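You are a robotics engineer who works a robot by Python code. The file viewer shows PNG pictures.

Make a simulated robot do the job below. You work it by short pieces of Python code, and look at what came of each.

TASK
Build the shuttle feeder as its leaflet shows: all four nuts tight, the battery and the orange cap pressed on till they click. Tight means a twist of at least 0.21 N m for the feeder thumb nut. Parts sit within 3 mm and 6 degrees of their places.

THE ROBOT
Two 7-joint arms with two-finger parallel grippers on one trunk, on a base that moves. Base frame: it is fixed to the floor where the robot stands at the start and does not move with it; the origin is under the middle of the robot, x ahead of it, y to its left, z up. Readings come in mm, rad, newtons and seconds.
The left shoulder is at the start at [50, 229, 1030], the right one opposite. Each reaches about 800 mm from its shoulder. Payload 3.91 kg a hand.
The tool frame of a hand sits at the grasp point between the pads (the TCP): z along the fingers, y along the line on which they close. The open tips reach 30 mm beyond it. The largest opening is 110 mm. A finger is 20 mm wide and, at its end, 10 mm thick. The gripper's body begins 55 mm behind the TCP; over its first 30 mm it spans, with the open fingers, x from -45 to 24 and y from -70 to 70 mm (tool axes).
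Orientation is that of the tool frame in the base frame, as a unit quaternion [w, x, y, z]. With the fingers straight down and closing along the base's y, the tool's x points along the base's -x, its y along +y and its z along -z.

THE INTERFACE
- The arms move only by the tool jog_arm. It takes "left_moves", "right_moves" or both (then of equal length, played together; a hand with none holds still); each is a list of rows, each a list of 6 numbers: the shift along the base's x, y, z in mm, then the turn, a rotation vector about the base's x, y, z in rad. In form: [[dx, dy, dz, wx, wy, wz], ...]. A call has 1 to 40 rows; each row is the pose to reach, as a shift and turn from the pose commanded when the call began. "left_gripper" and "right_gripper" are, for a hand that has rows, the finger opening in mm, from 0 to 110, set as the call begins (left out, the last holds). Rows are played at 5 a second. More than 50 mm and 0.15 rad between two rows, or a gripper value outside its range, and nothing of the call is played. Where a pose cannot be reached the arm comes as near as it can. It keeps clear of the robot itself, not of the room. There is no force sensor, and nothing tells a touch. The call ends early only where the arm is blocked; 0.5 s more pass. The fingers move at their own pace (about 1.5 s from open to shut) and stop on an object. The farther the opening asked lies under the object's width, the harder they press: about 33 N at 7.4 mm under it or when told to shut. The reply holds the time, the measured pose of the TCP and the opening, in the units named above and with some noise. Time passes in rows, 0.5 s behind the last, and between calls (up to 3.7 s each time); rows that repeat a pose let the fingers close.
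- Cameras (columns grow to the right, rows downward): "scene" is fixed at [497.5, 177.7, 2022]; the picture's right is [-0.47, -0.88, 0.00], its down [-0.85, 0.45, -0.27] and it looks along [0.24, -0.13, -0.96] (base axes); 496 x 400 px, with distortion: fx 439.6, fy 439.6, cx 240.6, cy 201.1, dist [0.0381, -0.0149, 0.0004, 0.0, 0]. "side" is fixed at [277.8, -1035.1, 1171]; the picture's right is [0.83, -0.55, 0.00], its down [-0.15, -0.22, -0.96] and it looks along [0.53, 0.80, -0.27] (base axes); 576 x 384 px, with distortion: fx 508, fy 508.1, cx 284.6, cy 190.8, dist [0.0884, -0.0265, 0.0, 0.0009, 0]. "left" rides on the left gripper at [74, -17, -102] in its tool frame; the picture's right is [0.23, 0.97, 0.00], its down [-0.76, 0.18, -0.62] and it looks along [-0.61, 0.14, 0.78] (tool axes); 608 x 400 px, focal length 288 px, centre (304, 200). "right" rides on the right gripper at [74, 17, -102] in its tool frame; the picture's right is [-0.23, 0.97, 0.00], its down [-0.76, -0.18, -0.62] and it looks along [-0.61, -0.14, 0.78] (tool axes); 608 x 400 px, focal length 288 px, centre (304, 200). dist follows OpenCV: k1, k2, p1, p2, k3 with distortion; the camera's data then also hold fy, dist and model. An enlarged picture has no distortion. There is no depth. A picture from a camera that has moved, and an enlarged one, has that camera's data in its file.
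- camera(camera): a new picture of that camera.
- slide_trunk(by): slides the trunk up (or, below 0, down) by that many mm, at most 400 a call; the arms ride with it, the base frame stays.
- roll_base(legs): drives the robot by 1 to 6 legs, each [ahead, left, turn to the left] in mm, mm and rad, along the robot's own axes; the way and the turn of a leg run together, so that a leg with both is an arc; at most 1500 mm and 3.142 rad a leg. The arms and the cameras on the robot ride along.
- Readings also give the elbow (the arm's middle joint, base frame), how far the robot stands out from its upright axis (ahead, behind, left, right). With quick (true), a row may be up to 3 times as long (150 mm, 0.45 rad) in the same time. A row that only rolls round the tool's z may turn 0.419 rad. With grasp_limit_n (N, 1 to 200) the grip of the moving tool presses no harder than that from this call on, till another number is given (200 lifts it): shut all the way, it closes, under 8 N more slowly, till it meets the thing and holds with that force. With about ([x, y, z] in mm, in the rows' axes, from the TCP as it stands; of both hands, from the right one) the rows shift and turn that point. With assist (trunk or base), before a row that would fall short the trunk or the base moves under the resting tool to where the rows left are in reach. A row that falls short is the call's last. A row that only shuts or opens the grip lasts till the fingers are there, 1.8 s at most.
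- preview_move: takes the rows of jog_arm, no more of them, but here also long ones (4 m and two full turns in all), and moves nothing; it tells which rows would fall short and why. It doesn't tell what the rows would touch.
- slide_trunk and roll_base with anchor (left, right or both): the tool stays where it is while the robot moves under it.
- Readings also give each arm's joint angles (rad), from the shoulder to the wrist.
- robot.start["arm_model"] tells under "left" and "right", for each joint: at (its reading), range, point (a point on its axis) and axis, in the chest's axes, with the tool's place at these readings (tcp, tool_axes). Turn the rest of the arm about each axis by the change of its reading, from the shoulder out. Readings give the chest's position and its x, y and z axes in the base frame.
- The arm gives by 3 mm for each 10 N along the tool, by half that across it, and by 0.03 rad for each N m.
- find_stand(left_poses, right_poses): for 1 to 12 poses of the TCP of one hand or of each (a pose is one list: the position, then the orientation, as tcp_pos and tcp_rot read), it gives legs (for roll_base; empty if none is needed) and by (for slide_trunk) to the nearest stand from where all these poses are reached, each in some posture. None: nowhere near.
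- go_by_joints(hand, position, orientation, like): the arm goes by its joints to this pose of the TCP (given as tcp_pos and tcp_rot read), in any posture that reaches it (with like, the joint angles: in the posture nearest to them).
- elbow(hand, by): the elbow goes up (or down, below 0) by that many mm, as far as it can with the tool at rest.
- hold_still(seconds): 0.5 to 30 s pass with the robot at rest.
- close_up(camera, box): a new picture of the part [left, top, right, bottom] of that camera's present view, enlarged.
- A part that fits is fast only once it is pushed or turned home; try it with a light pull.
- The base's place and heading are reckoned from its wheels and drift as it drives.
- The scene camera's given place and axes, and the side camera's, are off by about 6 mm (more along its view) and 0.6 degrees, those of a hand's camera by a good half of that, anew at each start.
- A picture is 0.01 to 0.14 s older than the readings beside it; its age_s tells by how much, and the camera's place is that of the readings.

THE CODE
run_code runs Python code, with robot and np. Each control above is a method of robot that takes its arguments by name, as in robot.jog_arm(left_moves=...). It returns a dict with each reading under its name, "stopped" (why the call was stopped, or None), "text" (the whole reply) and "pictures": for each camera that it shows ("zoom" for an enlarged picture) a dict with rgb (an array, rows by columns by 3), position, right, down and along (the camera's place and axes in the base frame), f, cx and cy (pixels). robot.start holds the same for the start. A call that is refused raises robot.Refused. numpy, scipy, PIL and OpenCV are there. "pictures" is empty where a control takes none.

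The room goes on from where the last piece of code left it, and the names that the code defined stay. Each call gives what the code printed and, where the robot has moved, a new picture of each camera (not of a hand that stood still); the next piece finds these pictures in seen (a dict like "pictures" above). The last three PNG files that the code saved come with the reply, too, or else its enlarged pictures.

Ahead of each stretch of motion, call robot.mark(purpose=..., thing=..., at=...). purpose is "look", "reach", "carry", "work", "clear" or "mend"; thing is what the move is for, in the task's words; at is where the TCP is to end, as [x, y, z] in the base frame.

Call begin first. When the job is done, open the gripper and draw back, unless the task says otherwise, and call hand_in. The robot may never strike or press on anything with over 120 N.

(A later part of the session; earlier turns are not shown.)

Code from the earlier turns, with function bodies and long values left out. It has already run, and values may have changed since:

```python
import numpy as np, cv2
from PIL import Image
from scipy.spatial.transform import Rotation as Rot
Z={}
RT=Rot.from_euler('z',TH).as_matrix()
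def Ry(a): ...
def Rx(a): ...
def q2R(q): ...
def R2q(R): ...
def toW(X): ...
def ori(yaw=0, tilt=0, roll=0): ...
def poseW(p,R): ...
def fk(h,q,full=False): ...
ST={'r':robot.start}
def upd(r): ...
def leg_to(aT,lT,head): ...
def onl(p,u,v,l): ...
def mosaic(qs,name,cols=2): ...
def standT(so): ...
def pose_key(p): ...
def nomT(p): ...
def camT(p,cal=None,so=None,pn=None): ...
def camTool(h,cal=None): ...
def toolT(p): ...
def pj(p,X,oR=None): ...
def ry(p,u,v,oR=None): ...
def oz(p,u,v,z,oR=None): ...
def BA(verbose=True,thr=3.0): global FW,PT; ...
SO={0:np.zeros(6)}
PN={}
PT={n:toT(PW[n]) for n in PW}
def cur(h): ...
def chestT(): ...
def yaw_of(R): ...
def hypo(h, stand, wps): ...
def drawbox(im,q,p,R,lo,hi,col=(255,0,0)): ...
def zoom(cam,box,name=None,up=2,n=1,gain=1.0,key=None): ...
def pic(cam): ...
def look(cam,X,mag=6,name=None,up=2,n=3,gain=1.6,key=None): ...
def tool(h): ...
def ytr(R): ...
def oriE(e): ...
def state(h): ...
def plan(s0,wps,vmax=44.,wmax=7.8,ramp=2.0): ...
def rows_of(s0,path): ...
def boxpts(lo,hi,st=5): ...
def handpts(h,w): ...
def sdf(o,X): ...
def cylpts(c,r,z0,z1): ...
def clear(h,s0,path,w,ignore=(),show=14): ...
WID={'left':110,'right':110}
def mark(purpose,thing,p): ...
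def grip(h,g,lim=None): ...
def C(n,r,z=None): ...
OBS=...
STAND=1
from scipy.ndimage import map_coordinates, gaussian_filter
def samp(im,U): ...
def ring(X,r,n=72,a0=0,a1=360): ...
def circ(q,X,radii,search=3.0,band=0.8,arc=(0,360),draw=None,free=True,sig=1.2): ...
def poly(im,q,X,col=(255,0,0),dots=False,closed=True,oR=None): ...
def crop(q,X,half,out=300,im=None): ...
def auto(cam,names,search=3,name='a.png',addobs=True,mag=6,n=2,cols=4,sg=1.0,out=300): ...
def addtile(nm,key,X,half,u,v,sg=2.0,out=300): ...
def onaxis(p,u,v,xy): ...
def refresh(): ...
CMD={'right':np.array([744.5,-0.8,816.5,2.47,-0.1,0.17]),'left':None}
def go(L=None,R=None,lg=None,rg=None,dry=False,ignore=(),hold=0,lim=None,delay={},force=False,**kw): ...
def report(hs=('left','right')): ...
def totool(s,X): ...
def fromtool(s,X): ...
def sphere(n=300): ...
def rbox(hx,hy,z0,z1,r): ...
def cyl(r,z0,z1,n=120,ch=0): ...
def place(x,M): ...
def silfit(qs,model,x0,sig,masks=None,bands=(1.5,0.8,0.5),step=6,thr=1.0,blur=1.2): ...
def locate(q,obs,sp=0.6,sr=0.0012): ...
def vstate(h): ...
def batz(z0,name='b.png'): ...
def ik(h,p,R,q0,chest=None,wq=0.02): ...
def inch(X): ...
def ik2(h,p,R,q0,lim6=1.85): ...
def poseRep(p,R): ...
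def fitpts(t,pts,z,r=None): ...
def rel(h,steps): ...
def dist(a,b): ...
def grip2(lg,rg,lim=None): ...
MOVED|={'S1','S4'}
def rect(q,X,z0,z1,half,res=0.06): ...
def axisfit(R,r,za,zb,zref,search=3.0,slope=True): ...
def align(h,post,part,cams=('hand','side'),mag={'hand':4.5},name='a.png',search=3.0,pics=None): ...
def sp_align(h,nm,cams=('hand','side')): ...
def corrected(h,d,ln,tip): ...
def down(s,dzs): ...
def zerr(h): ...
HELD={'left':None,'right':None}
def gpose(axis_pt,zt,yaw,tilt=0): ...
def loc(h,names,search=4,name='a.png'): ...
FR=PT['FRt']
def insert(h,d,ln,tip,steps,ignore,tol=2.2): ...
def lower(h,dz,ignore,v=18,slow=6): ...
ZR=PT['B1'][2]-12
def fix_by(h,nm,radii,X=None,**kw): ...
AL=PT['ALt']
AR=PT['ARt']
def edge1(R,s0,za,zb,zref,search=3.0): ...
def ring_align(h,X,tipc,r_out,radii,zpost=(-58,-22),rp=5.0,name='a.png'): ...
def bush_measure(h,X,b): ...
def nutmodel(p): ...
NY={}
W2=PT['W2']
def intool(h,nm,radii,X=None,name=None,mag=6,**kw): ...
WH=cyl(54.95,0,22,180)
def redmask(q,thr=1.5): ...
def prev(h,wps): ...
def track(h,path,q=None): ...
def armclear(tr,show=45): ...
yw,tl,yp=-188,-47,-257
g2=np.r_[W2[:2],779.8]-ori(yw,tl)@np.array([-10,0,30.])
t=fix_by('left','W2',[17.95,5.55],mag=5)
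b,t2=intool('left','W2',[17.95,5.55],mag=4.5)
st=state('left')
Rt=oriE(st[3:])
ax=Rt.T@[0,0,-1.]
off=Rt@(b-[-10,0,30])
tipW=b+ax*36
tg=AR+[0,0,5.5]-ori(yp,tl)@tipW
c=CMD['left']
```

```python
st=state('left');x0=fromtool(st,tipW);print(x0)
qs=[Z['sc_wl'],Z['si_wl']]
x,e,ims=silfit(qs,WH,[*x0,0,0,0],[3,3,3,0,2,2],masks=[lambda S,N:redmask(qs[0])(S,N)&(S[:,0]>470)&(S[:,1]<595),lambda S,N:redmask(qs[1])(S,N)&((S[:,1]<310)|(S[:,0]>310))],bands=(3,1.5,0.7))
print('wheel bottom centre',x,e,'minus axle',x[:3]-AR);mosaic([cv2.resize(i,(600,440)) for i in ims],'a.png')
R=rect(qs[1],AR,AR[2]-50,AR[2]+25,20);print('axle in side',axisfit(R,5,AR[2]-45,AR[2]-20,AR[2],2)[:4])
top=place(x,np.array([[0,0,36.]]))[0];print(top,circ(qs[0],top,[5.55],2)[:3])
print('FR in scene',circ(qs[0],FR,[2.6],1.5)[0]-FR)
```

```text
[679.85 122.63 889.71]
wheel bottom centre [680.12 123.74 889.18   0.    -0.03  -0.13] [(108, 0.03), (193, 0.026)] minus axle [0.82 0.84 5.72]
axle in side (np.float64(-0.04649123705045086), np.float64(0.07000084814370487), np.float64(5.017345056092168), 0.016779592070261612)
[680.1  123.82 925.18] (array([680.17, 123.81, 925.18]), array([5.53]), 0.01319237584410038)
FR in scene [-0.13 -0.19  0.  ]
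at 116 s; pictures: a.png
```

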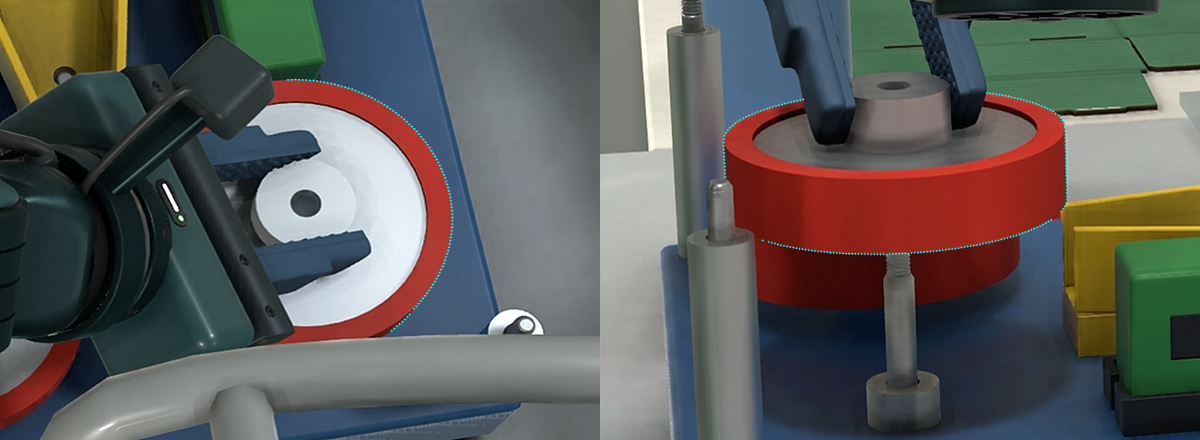

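```python
ok,e0=insert('left',[0.87,0.87],np.zeros(2),tipW,[0.8,5,11,17,22,25,28],['AR'])
if ok:
    lower('left',889.2-833.4-28+0.4,['AR','base','ARb']);print(zerr('left')-e0)
q=look('side',AR-[0,0,20],6,None,2,3,1.9)
x,e,ims=silfit([q],WH,[AR[0],AR[1],833.5,0,0,0],[3,0,3,0,1,0],masks=[lambda S,N:redmask(q)(S,N)&(N[:,1]>-0.2)],bands=(3,1.5,0.7));print(x,e);Image.fromarray(ims[0]).save('a.png')
```

```text
correction [-0.87 -0.87  0.    0.    0.    0.  ]
left 7 rows; near: {}
left at [ 676.11  136.91  911.06 -257.05  -46.96   -0.23] err [ 0.84  0.3   0.   -0.05  0.04 -0.23] tcp err [ 0.52  0.13 -0.1 ] w 33.0 q [ 1.8   0.54 -1.74  2.38  1.14 -0.71 -2.38] elbow [ 700.  561. 1090.]
t 117.6 stopped None chest [ 381.34  190.79 1030.5 ]
held up by -0.4
left 3 rows; near: {'held/holder': (13.1, 3.0)}
left at [ 677.39  136.46  882.58 -257.01  -47.22   -0.18] err [ 2.13 -0.16 -0.28 -0.01 -0.22 -0.18] tcp err [ 0.59 -0.69  0.6 ] w 33.0 q [ 1.72  0.53 -1.78  2.38  1.   -0.71 -2.35] elbow [ 706.  560. 1068.]
t 118.5 stopped None chest [ 381.34  190.79 1030.6 ]
-0.21359288889220807
[679.77 122.9  833.46   0.    -0.07   0.  ] [(126, 0.018)]
at 119 s; pictures: scene, left, side, a.png
```

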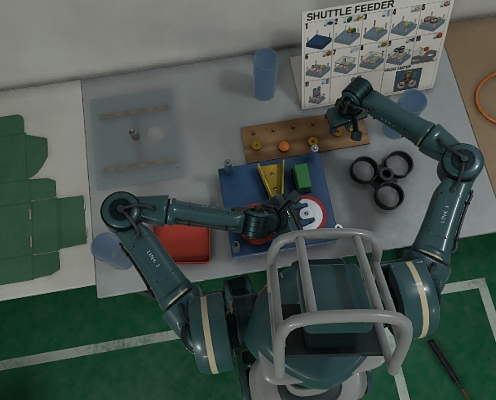

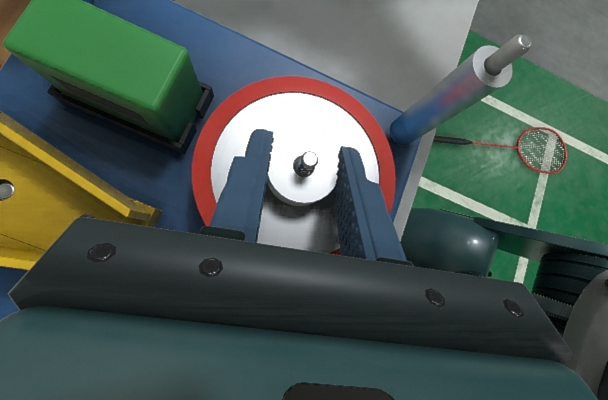

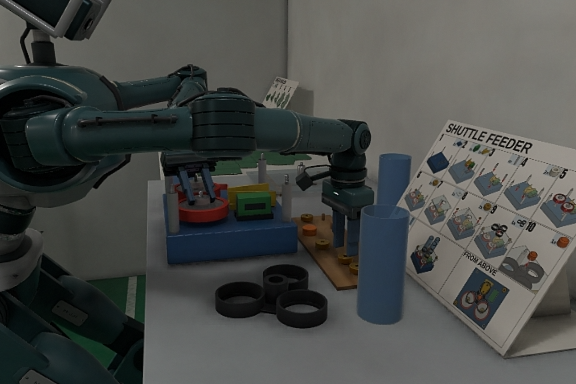

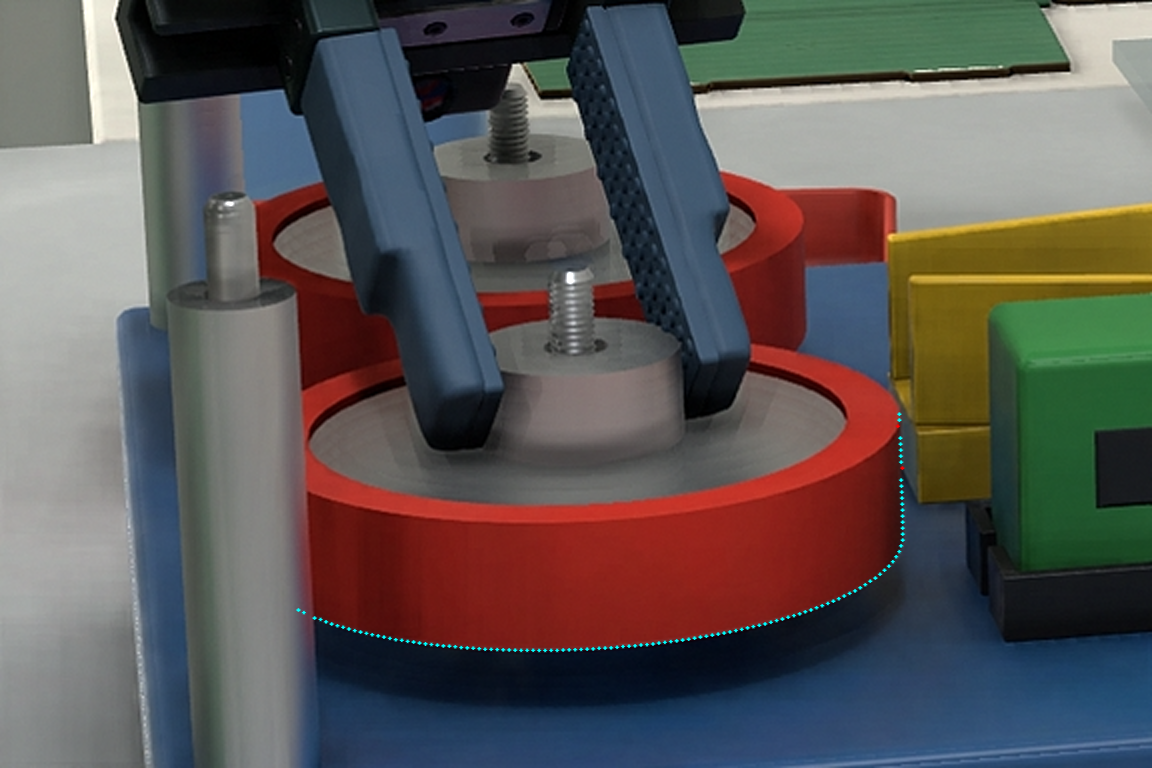

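```python
HELD['left']=None;OBS['ARw']=('c',AR[0],AR[1],55,853.5);OBS['ARh']=('c',AR[0],AR[1],18,869.5)
c=CMD['left'];g1=np.r_[PT['N1'][:2],ZR+33]
mark('clear','wheel',g1+[0,0,25]);WID['left']=44
r=go(L=[(c[:3]+[0,5,75],yp,tl,dict(r=35)),([800,215,1000],-200,-20,dict(r=60)),(g1+[-10,0,150],-135,0,dict(r=50)),(g1+[0,0,60],-133.6,0,dict(r=15)),(g1+[0,0,25],-133.6,0)],lg=44,delay={'left':2})
q=look('right',PT['N3'],6,'a.png',2,3,1.5,'r_N3');q=look('left',PT['N1'],6,'b.png',2,3,1.5,'l_N1')
q=look('side',PT['N2']-[0,0,7],6,None,2,4,2.6);mosaic([crop(q,PT['N2']-[0,0,7],20,800)],'c.png',1)
```

```text
left 25 rows; near: {'finger/ARw': (1.6, 0.0), 'finger/ARh': (3.2, 0.0)}
left at [ 934.65  211.98  822.92 -133.64    0.25   -0.05] err [-0.03  0.28 -0.63 -0.04  0.25 -0.05] tcp err [ 0.97 -0.48  1.05] w 43.9 q [ 1.76  0.07 -2.    1.03  1.96 -1.32 -1.46] elbow [ 739.  424. 1077.]
t 124.1 stopped None chest [ 381.69  190.7  1028.8 ]
at 124 s; pictures: scene, left, side, a.png, b.png, c.png
```

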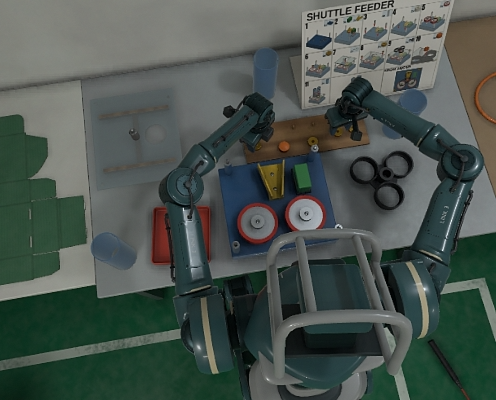

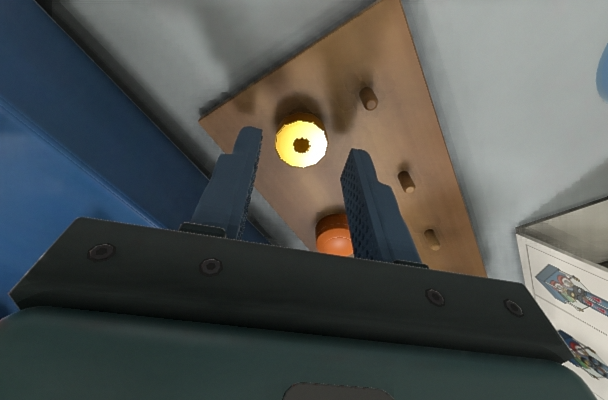

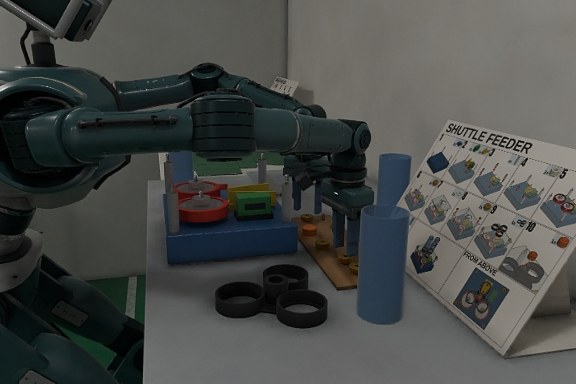

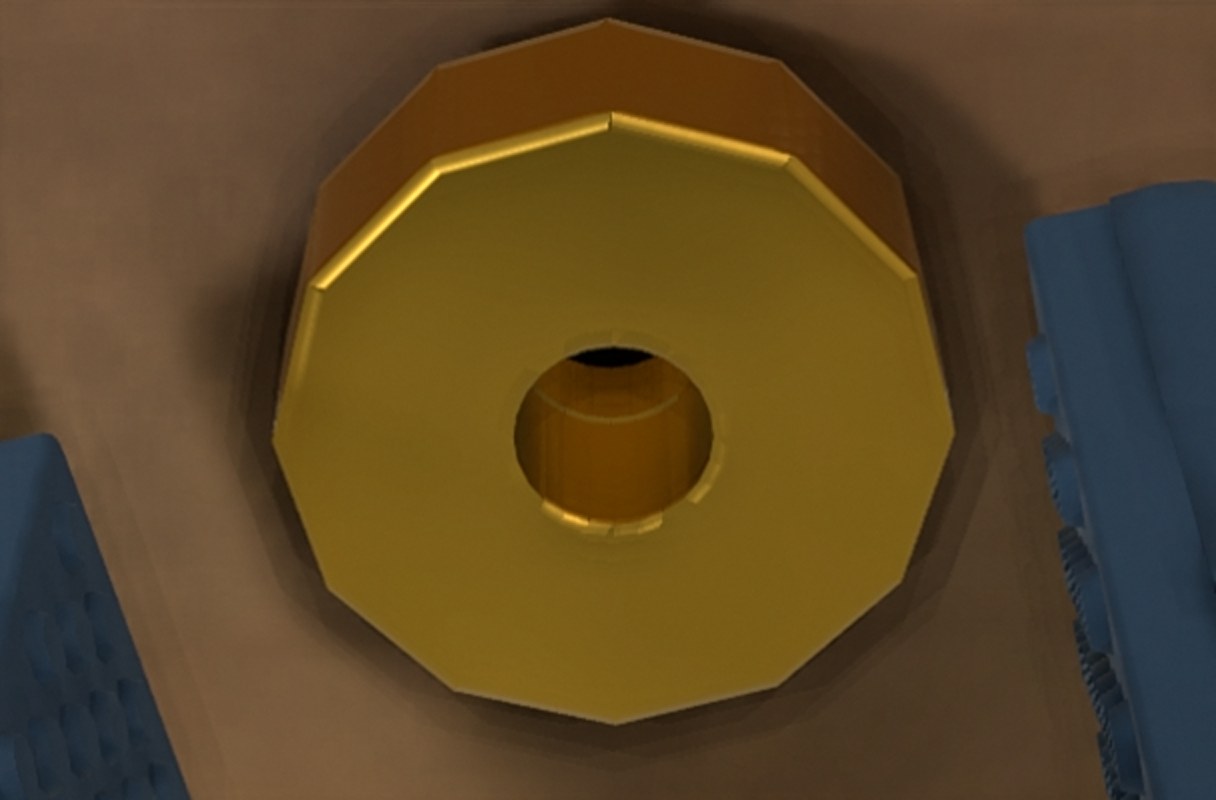

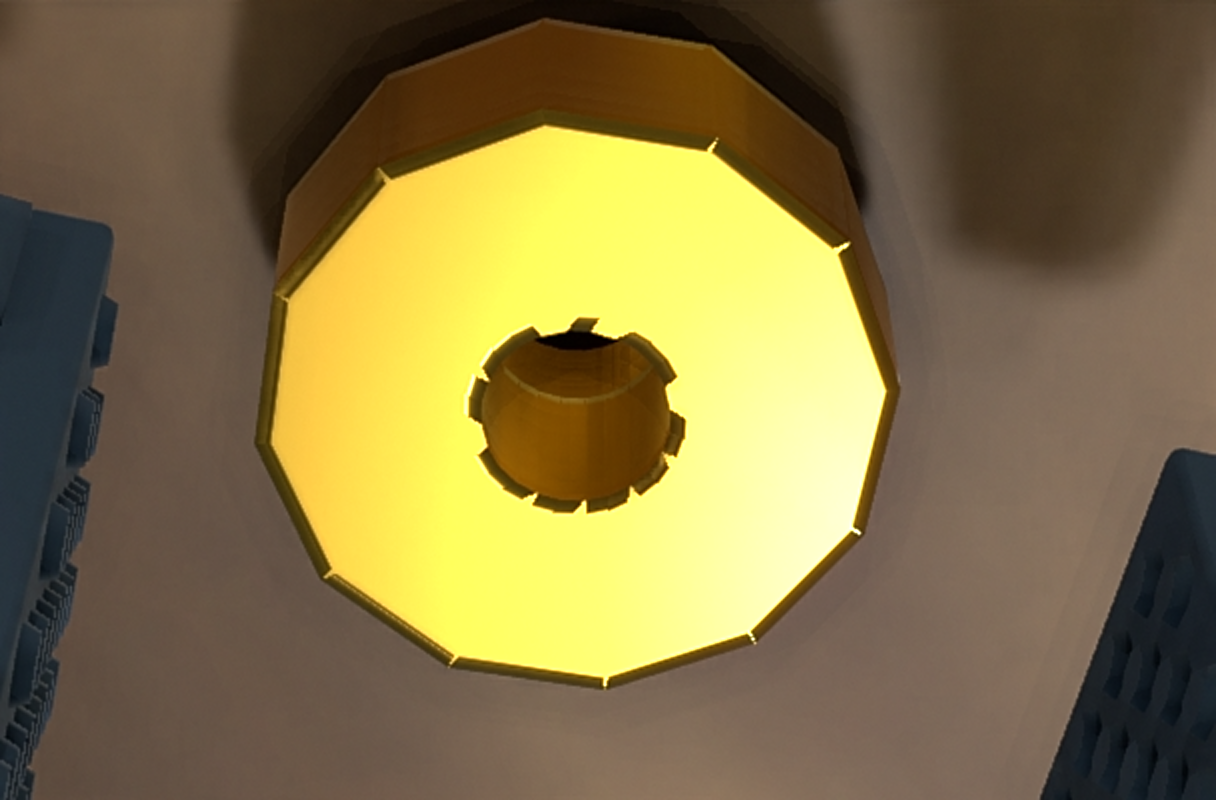

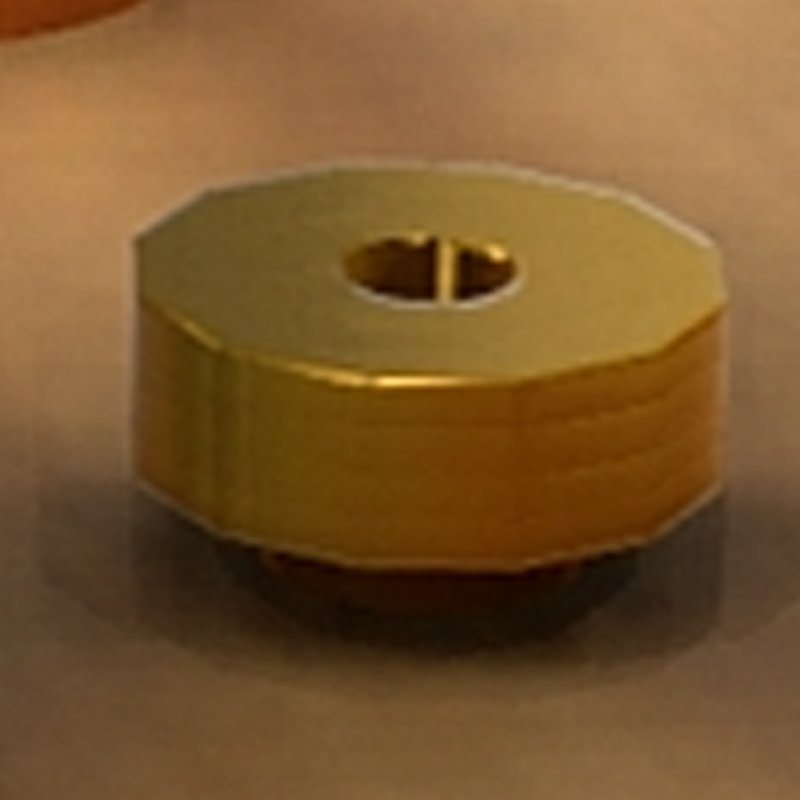

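```python
print(ST['r']['time'], CMD, WID)
NUT=nutmodel((15,10,0.5))
def nutfit(h,X,yaw,free=False,mask=None,mag=5,q=None):
    """nut's top centre and turn as this hand's camera sees it"""
    q=look(h,np.array(X)-[0,0,3],mag,None,2,2,1.4) if q is None else q; st=state(h)
    if free: x,e,ims=silfit([q],nutmodel,[*X,yaw,0,0,15,10,0.5],[3,3,3,10,0,0,0,1,0.3],bands=(2.5,1.2,0.5,0.3),step=8,thr=0.3,blur=1.5,masks=[mask])
    else: x,e,ims=silfit([q],NUT,[*X,yaw,0,0],[3,3,3,10,0,0],bands=(2.5,1.2,0.5,0.3),step=8,thr=0.3,blur=1.5,masks=[mask])
    b=totool(st,x[:3]); print(h,'nut',x,e,'tool',b,'flats off by %.1f'%((x[3]-st[3])%30-15)); return x,b,cv2.resize(ims[0],(608,400))
x3,b3,t3=nutfit('right',PT['N3'],NY['N3'],True);x1,b1,t1=nutfit('left',PT['N1'],NY['N1'],True);mosaic([t3,t1],'a.png')
print(PT['N3'],PT['N1'],state('right'),state('left'))
print(circ(Z['r_N3'],x3[:3],[4.3],1)[:3])
```

```text
124.1 {'right': array([935.32, -39.49, 825.04,  11.  ,   0.  ,   0.  ]), 'left': array([ 934.68,  211.7 ,  823.54, -133.6 ,    0.  ,    0.  ])} {'left': 44, 'right': 38}
right nut [936.83 -39.44 781.84  27.97   0.     0.    15.    11.03   0.45] [(225, 0.027)] tool [-2.73  0.6  42.98] flats off by 1.8
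left nut [929.97 206.53 769.94  23.04   0.     0.    15.    14.17   0.5 ] [(101, 0.067)] tool [-6.95  0.43 53.01] flats off by -8.3
[935.32 -39.49 780.64] [934.68 211.7  780.58] [933.93 -40.81 824.8   11.13   0.51   0.25] [ 934.65  211.98  822.92 -133.64    0.25   -0.05]
(array([936.53, -39.42, 781.84]), array([4.34]), 0.014049618531744912)
at 124 s; pictures: a.png
```

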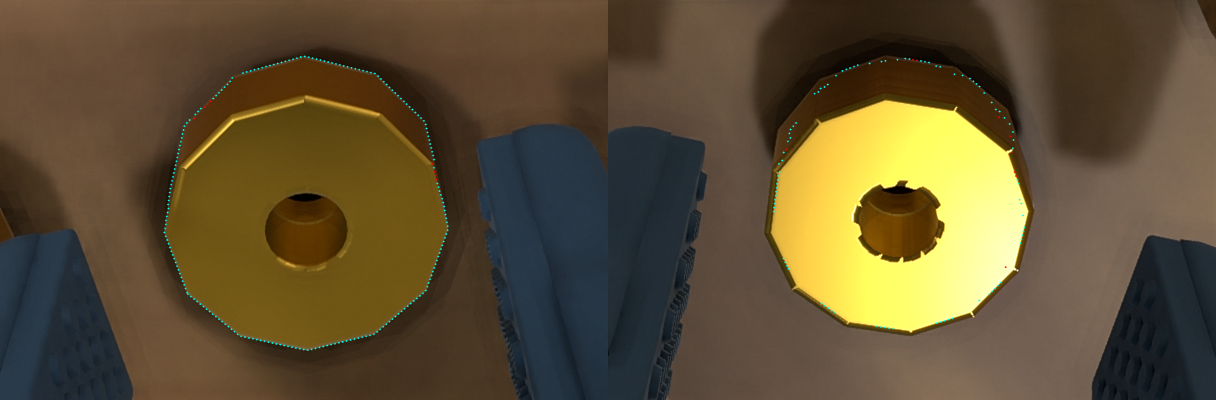

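```python
def chroma(q):
    im=gaussian_filter(q['rgb'].astype(np.float32),(1,1,0)); r_=np.clip((im[...,2]+1)/(im[...,0]+1),0.0,0.9)
    c=dict(q); c['rgb']=np.repeat(np.clip(r_*280,0,255)[...,None],3,2).astype(np.uint8); return c
def nutfit(h,X,yaw,mask=None,mag=5,q=None,sz=3,bands=(2.5,1.2,0.5,0.3)):
    q=look(h,np.array(X)-[0,0,3],mag,None,2,2,1.2) if q is None else q; st=state(h)
    x,e,ims=silfit([chroma(q)],NUT,[*X,yaw,0,0],[3,3,sz,10,0,0],bands=bands,step=8,thr=0.8,blur=1.2,masks=[mask])
    b=totool(st,x[:3]); print(h,'nut',x[:4],e,'tool',b,'flats off by %.1f'%((x[3]-st[3])%30-15))
    im=q['rgb'].copy(); poly(im,q,ring(x[:3]-[0,0,.5],15,12,x[3],x[3]+360),(255,0,0)); poly(im,q,ring(x[:3],4.3,24),dots=True)
    return x,b,np.vstack([cv2.resize(im,(608,400)),cv2.resize(ims[0],(608,400))])
NUT=nutmodel((14.95,10.8,0.45))
s=loc('right',['N2','N3','N4'],name='b.png')
x3,b3,t3=nutfit('right',PT['N3'],NY['N3']);x1,b1,t1=nutfit('left',PT['N1'],NY['N1']);mosaic([t3,t1],'a.png')
```

```text
right N2 z70 d [1.28 0.44] r [14.71  4.38] e 0.026
right N3 z71 d [1.86 0.06] r [14.68  4.38] e 0.035
right N4 z72 d [ 2.22 -0.27] r [14.7   4.39] e 0.019
pose fix [-1.3   0.18 -0.87] [ 0.06  0.03 -0.29] res [ 0.    0.02  0.    0.01 -0.01 -0.03]
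true - commanded [-2.75 -1.43 -1.16 -0.16  0.49  0.32]
right nut [936.06 -39.48 779.64  26.88] [(200, 0.068)] tool [-3.33  0.5  44.28] flats off by 1.0
left nut [932.23 211.07 778.67   2.68] [(175, 0.092)] tool [-2.14 -1.09 44.26] flats off by 1.3
at 124 s; pictures: b.png, a.png
```

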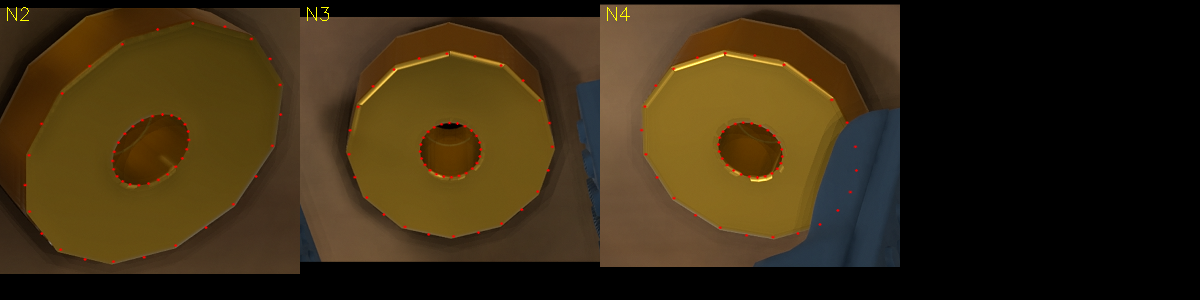

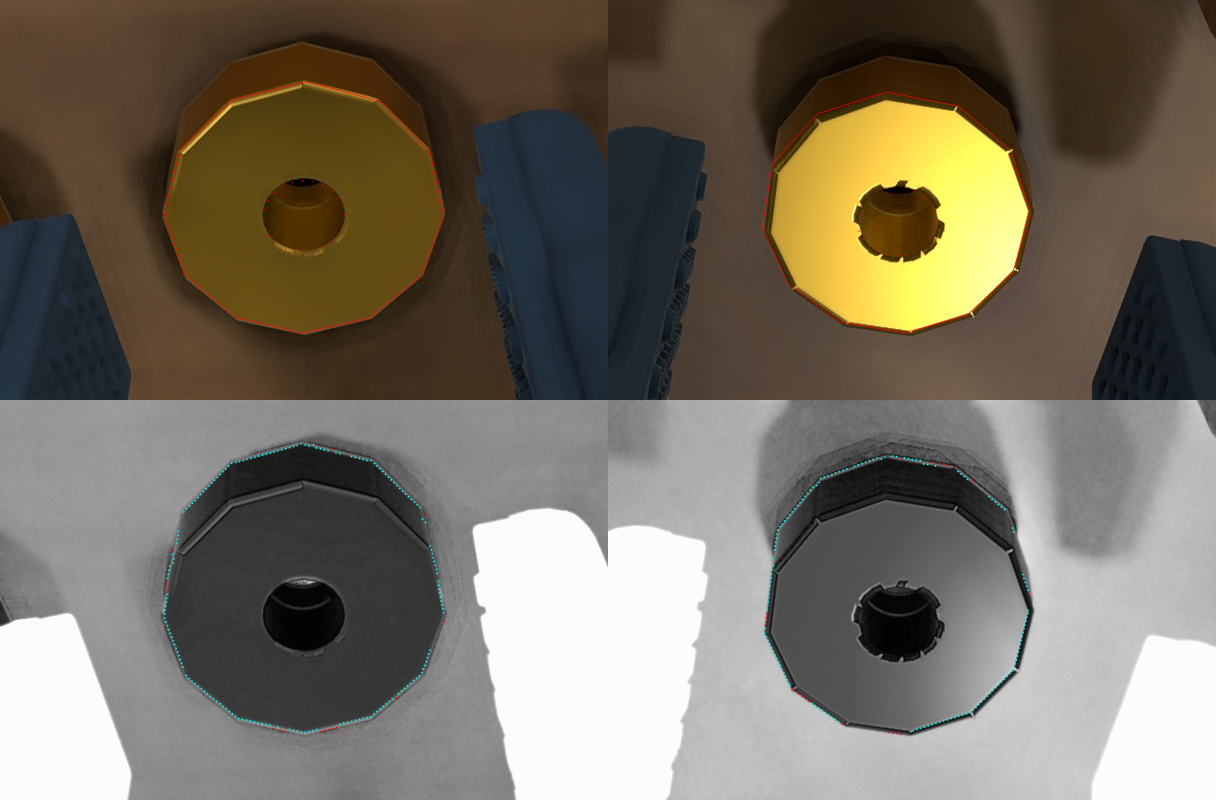

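```python
CMD['right'][:3]=s[:3];CMD['right'][4:]=[0.3,0.15]
gN=np.r_[PT['N3'][:2],ZR+33]
mark('reach','thumb nut',gN)
r=go(R=[(gN+[0,0,16],12,0,0,dict(r=4,v=14)),(gN,12,0,0,dict(v=14))])
s=loc('right',['N2','N3'],name='b.png')
x3,b3,t3=nutfit('right',PT['N3'],27,mag=4);mosaic([t3],'a.png',1);print(totool(s,PT['N3']))
```

```text
right 3 rows; near: {'finger/table': (11.0, 3.0), 'finger/board': (3.0, 3.0), 'finger/N3': (4.0, 1.8), 'finger/N4': (4.1, 1.8)}
right at [937.17 -39.93 798.79  11.95  -0.06   0.16] err [ 1.86 -0.44  0.25 -0.05 -0.06  0.16] tcp err [2.26 0.11 1.18] w 37.6 q [ 1.68  0.62 -1.89  1.29 -1.41  1.35 -2.71] elbow [ 695. -201. 1050.]
t 125.2 stopped None chest [ 381.69  190.7  1028.8 ]
right N2 z73 d [ 0.91 -0.03] r [14.58  4.36] e 0.026
right N3 z74 d [1.28 0.1 ] r [14.61  4.35] e 0.050
pose fix [-1.15 -0.01 -0.01] [ 0.07  0.03 -0.17] res [ 0.01  0.03 -0.01 -0.04]
true - commanded [ 0.66 -0.56  0.2  -0.22 -0.07  0.23]
right nut [935.63 -39.52 780.96  26.98] [(185, 0.071)] tool [ 0.21  0.51 17.79] flats off by 0.2
[ 0.51  0.61 18.11]
at 125 s; pictures: scene, right, side, b.png, a.png
```

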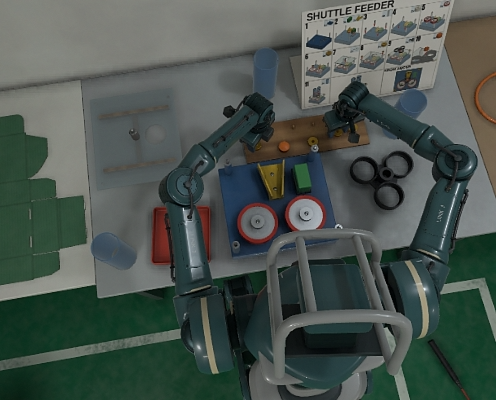

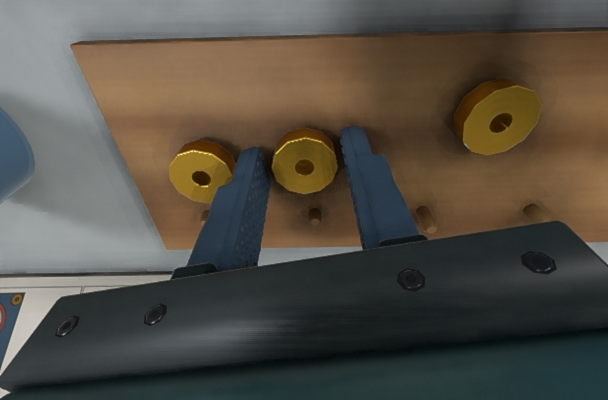

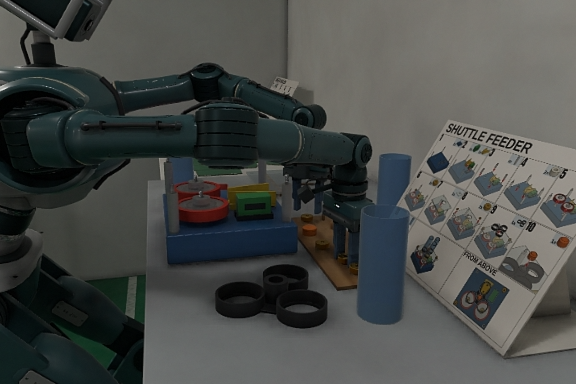

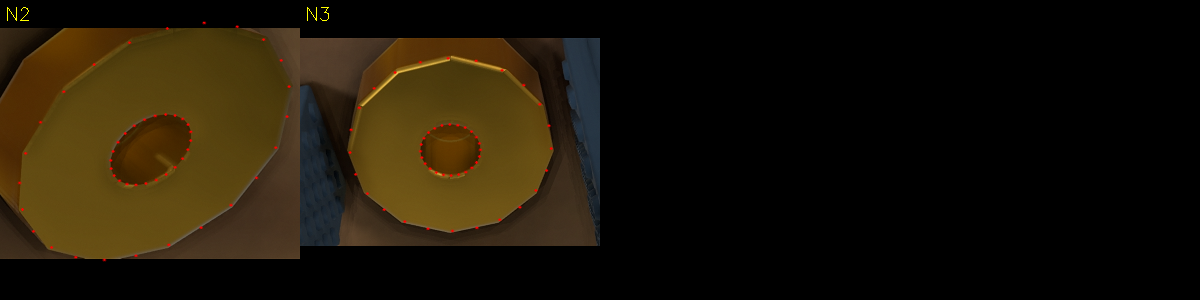

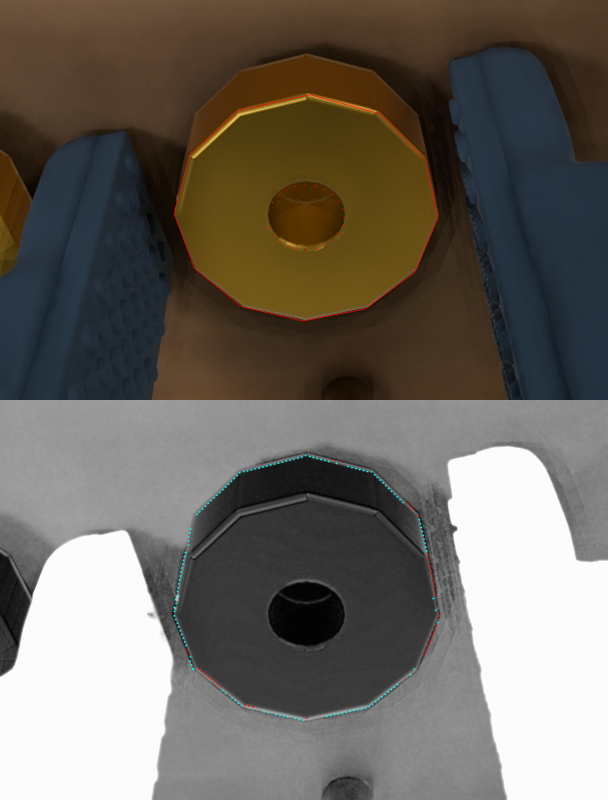

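```python
bN=np.array([0.4,-0.25,18.1]);tipN=bN+[0,0,15]
Y0=78
tg=AR+[0,0,4]-ori(Y0,0)@tipN;print(tg)
print(prev('right',[([935,-40,950],12),([tg[0],tg[1],950],Y0),(tg,Y0)]+[(tg-[0,0,10],y) for y in range(Y0,-270,-15)]))
mark('carry','thumb nut',tg)
grip('right',0)
HELD['right']=cylpts(bN,15,bN[2],bN[2]+15);del OBS['N3'];MOVED.add('N3')
c=CMD['right']
r=go(R=[([c[0],c[1],900],12,dict(r=50)),([800,15,965],40,dict(r=50)),([tg[0],tg[1],955],Y0-2,dict(r=22)),(tg,Y0,0,dict(v=12))],ignore=['board','table'])
look('scene',AR+[0,0,10],6,'a.png',2,3,1.6,'sc_n');look('side',AR,6,'b.png',2,3,2.2,'si_n');
```

```text
[679.14 123.34 920.56]
right hand would fall short: row 21, 22, 23, 24, 25, 26, 27 (row 21: joint 6, 7 at its end (1 is at the shoulder); short by 1.0 mm and 1.571 rad; another posture of the arm reaches the last pose; with assist the robot looks for a place from which the rows are in reach)
width 28.2 t 125.7 None
right 15 rows; near: {'finger/AR': (11.4, 15.0), 'finger/N4': (9.1, 0.0), 'held/AR': (10.8, 15.0)}
right at [682.04 123.77 922.27  78.05   0.16   0.24] err [2.9  0.43 1.72 0.05 0.16 0.24] tcp err [2.04 0.97 1.6 ] w 27.9 q [ 1.94  0.53 -1.64  2.21 -1.24  1.48 -2.85] elbow [ 696. -178. 1129.]
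t 129.1 stopped None chest [ 382.83  191.4  1031.2 ]
at 129 s; pictures: scene, right, side, a.png, b.png
```

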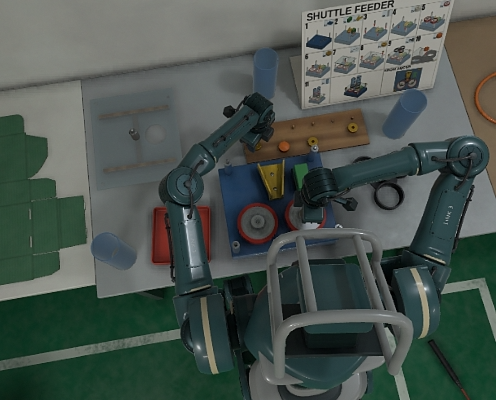

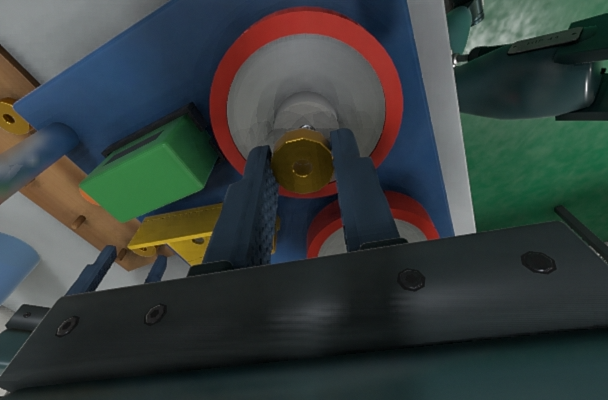

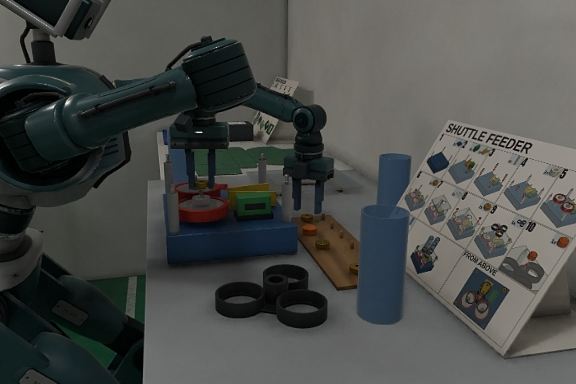

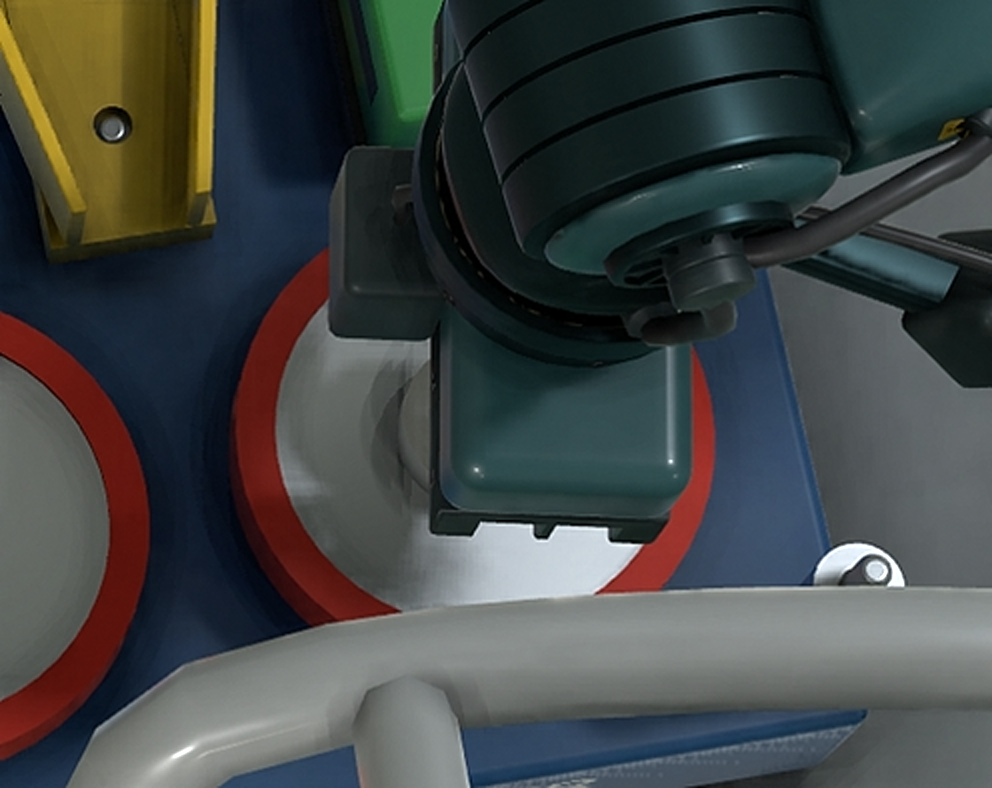

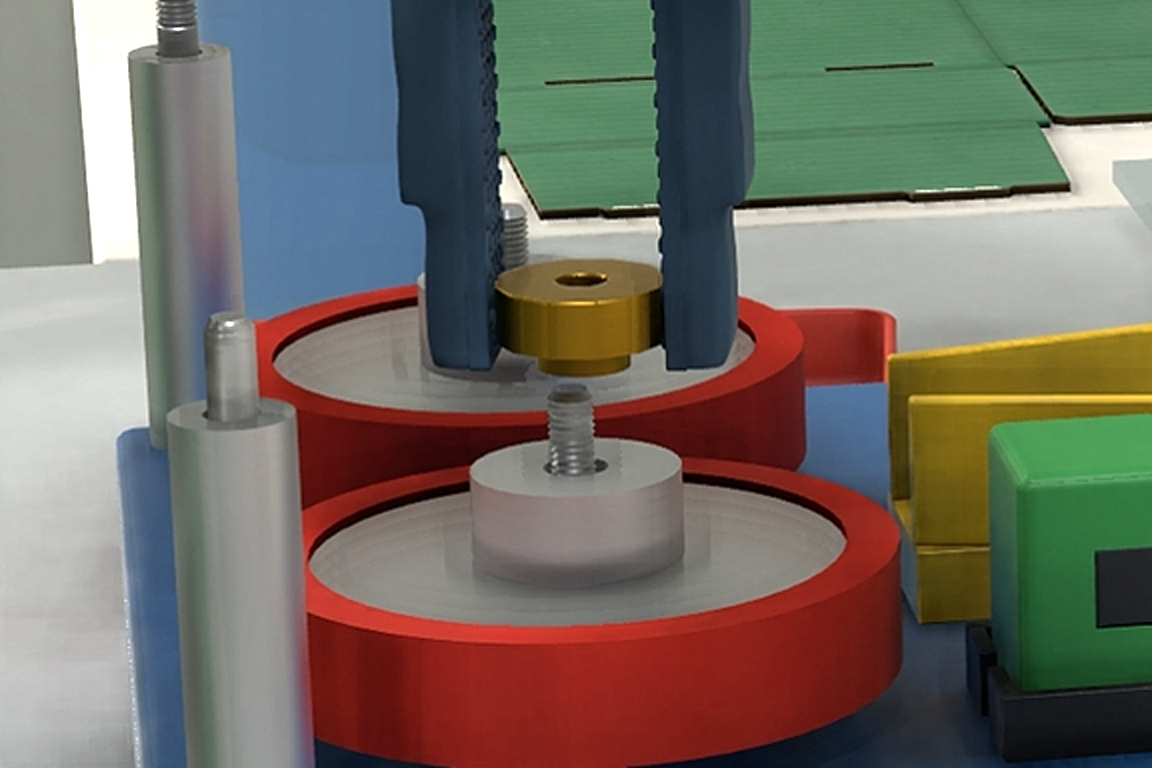

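```python
def rows_of(s0,path):
    Rs,_=standT(SO[STAND]); M=RT@Rs.T; Ra=oriE(s0[3:]); out=[]; last=np.zeros(3)
    for s in path:
        rv=Rot.from_matrix(oriE(s[3:])@Ra.T).as_rotvec(); n=np.linalg.norm(rv)
        if n>1e-6:
            alt=rv-2*np.pi*rv/n
            if np.linalg.norm(alt-last)<np.linalg.norm(rv-last): rv=alt
        last=rv; out.append([round(float(x),5) for x in np.r_[M@(s[:3]-s0[:3]),M@rv]])
    return out
def wheel_true(qs,X,masks=None):
    x,e,ims=silfit(qs,WH,[X[0],X[1],833.45,0,0,0],[2,2,0,0,0,0],masks=masks or [redmask(q) for q in qs],bands=(1.5,0.7)); print('wheel',x[:3]-np.r_[X[:2],0],e); return x[:3]
wc=wheel_true([Z['sc_n'],Z['si_n']],AR)
print('hub in side',circ(Z['si_n'],wc+[0,0,36.05],[17.95],1)[:3])
def hand_on_wheel(h,wc):
    PN.pop(pose_key(pic(h)),None); q=look(h,wc+[0,0,22],1.8,None,2,3,1.5); o=camT(q)[0]; v=np.degrees(np.arctan2(*(o-wc)[1::-1]))
    c,rr,e,uv=circ(q,wc+[0,0,22],[54.9,45.8],4.5,arc=(v-110,v+110)); print('rim',c-wc,rr,e)
    k=54.92/rr[0]; d=wc+[0,0,22]-(o+(c-o)*k); print('by rim',d)
    q2=look(h,wc+[0,0,36],4,None,2,3,1.5); c2,rr2,e2,uv=circ(q2,wc+[0,0,36.05],[17.93],4.5,arc=(v-80,v+80)); 
    o_,d_=ry(q2,*uv); zz=wc[2]+36.05-d[2]; d2=wc+[0,0,36.05]-(o_+d_*(zz-o_[2])/d_[2]); print('by hub',d2,rr2,e2)
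    t=q['rgb'].copy(); [poly(t,q,ring(c,x,60),dots=True) for x in rr]; poly(t,q,ring(c2,rr2[0],36),(0,255,0),dots=True)
    return d,d2,t
d1,d2,t=hand_on_wheel('right',wc);Image.fromarray(t).save('a.png')
st=state('right');q=look('right',fromtool(st,bN),6,None,2,2,1.4);c,rr,e,uv=circ(q,fromtool(st,bN),[4.36],1.5);bh=totool(st,c);print('hole in tool',bh,rr,e)
for d in (d1,d2): print('nut top minus stud',c+d-AR)
cs,rr,e,uv=circ(Z['si_n'],c+d2,[4.36],1.0);o,dd=ry(Z['si_n'],*uv);print('side',o+dd*((c+d2)[1]-o[1])/dd[1]-AR,rr,e)
R=rect(Z['si_n'],AR,AR[2]-14,AR[2]+25,20);print('stud',axisfit(R,4,AR[2]-11,AR[2]-3,AR[2],1.5,slope=False)[:4],'boss',axisfit(R,7.8,AR[2]+4.3,AR[2]+5.5,AR[2],4,slope=False)[:4])
```

```text
wheel [  0.42  -0.13 833.45] [(110, 0.05), (155, 0.022)]
hub in side (array([679.71, 122.62, 869.5 ]), array([17.99]), 0.02813965022622585)
rim [ 0.56  1.28 22.  ] [55.5  46.18] 0.05128861373521687
by rim [-0.27 -0.61 -1.66]
by hub [ 0.69  4.76 -1.66] [18.05] 0.12640783057377608
hole in tool [ 0.52 -0.19 18.1 ] [4.38] 0.06964649618502852
nut top minus stud [ 2.48 -0.22 19.05]
nut top minus stud [ 3.44  5.15 19.05]
side [ 4.1   5.15 19.29] [4.27] 0.13665428672293561
stud (np.float64(-0.08874877155488899), np.float64(3.0377067710260573e-05), np.float64(3.8182001034557103), 0.02815856302086983) boss (np.float64(2.5846673820777273), np.float64(1.0549703424853144e-06), np.float64(7.785640219199876), 0.004362095206592682)
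at 129 s; pictures: a.png
```

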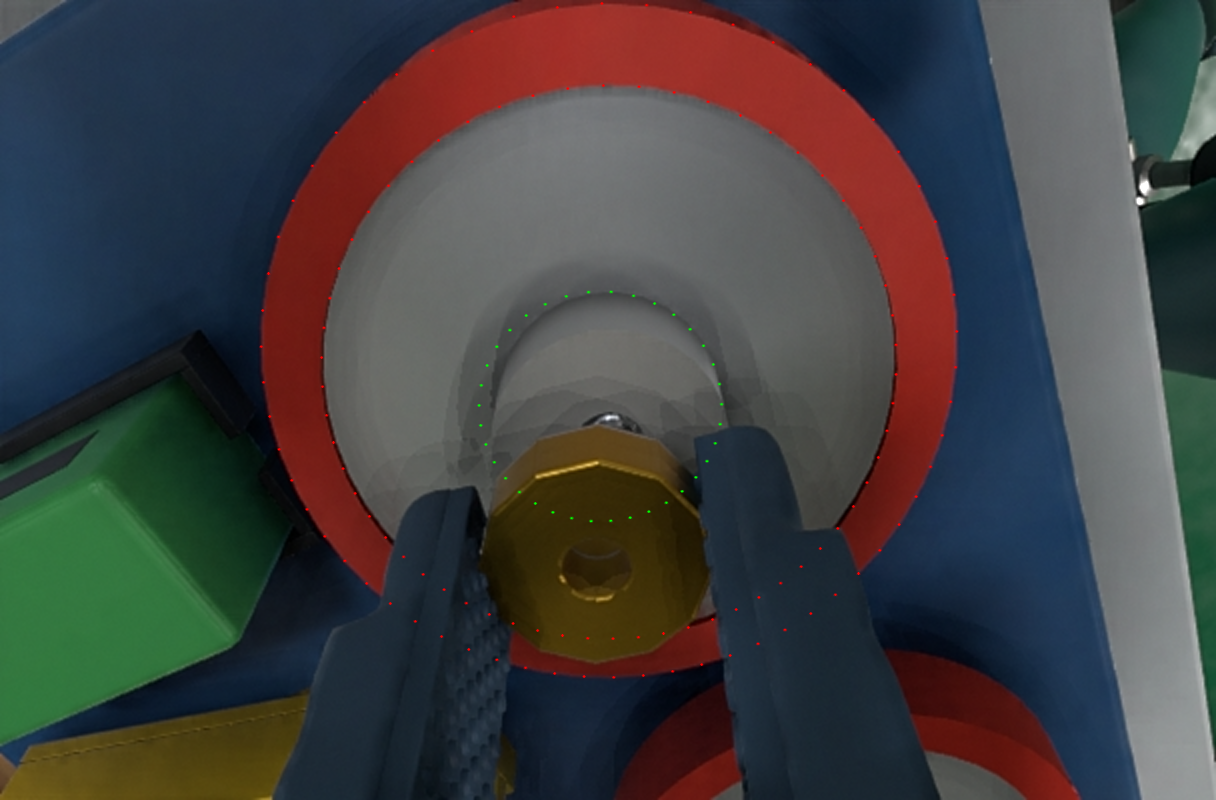

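```python
mark('carry','thumb nut',CMD['right'][:3]+[-2.6,0.15,-6])
r=go(R=rel('right',[(-2.6,0.15,-0.8),(-2.6,0.15,-2.5),(-2.6,0.15,-4.8),(-2.6,0.15,-6.8)]),ignore=['AR'])
def nutside(X,z0,name='b.png',l=None):
    """nut's height and depth from the side camera (its outline between the fingers)"""
    q=look('side',X+[0,0,0],6,None,2,3,2.2); t=crop(q,X+[0,0,2],30,900)
    for dz in range(-15,21,5): poly(t['rgb'],t,[X+[0,0,dz]],(0,255,0) if dz else (255,0,0),dots=True)
    Image.fromarray(t['rgb']).save(name); return t
t=nutside(AR,0)
def hand_on_wheel(h,wc):
    PN.pop(pose_key(pic(h)),None); q=look(h,wc+[0,0,22],1.6,None,2,3,1.5); o=camT(q)[0]; v=np.degrees(np.arctan2(*(o-wc)[1::-1]))
    c,rr,e,uv=circ(q,wc+[0,0,22],[54.9,45.8],4.5,arc=(v-110,v+110))
    k=0.5*(54.92/rr[0]+45.72/rr[1]); d=wc+[0,0,22]-(o+(c-o)*k); print('rim',rr,round(e,3),'hand off by',d)
    t=q['rgb'].copy(); [poly(t,q,ring(c,x,60),dots=True) for x in rr]; return d,t
def nut_now(h,wc,X,bN):
    d,t=hand_on_wheel(h,wc); st=state(h); q=look(h,fromtool(st,bN),6,None,2,2,1.4); c,rr,e,uv=circ(q,fromtool(st,bN),[4.36],1.5)
    print('hole in tool',totool(st,c),rr,round(e,3),'nut top minus stud tip',c+d-X); return c+d-X,t,q
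dn,t,q=nut_now('right',wc,AR,bN);Image.fromarray(t).save('a.png')
```

```text
right 4 rows; near: {'held/ARh': (11.2, 4.0)}
right at [678.15 123.12 914.39  77.99   0.17   0.21] err [ 1.61 -0.37  0.64 -0.01  0.17  0.21] tcp err [ 1.86 -0.02  0.3 ] w 27.9 q [ 1.93  0.53 -1.65  2.22 -1.26  1.47 -2.84] elbow [ 691. -177. 1125.]
t 130.2 stopped None chest [ 382.92  191.43 1031.2 ]
rim [55.11 45.85] 0.059 hand off by [ 1.17 -0.26 -0.48]
hole in tool [ 0.51 -0.2  18.1 ] [4.38] 0.018 nut top minus stud tip [ 0.06 -0.51 12.36]
at 130 s; pictures: scene, right, side, b.png, a.png
```

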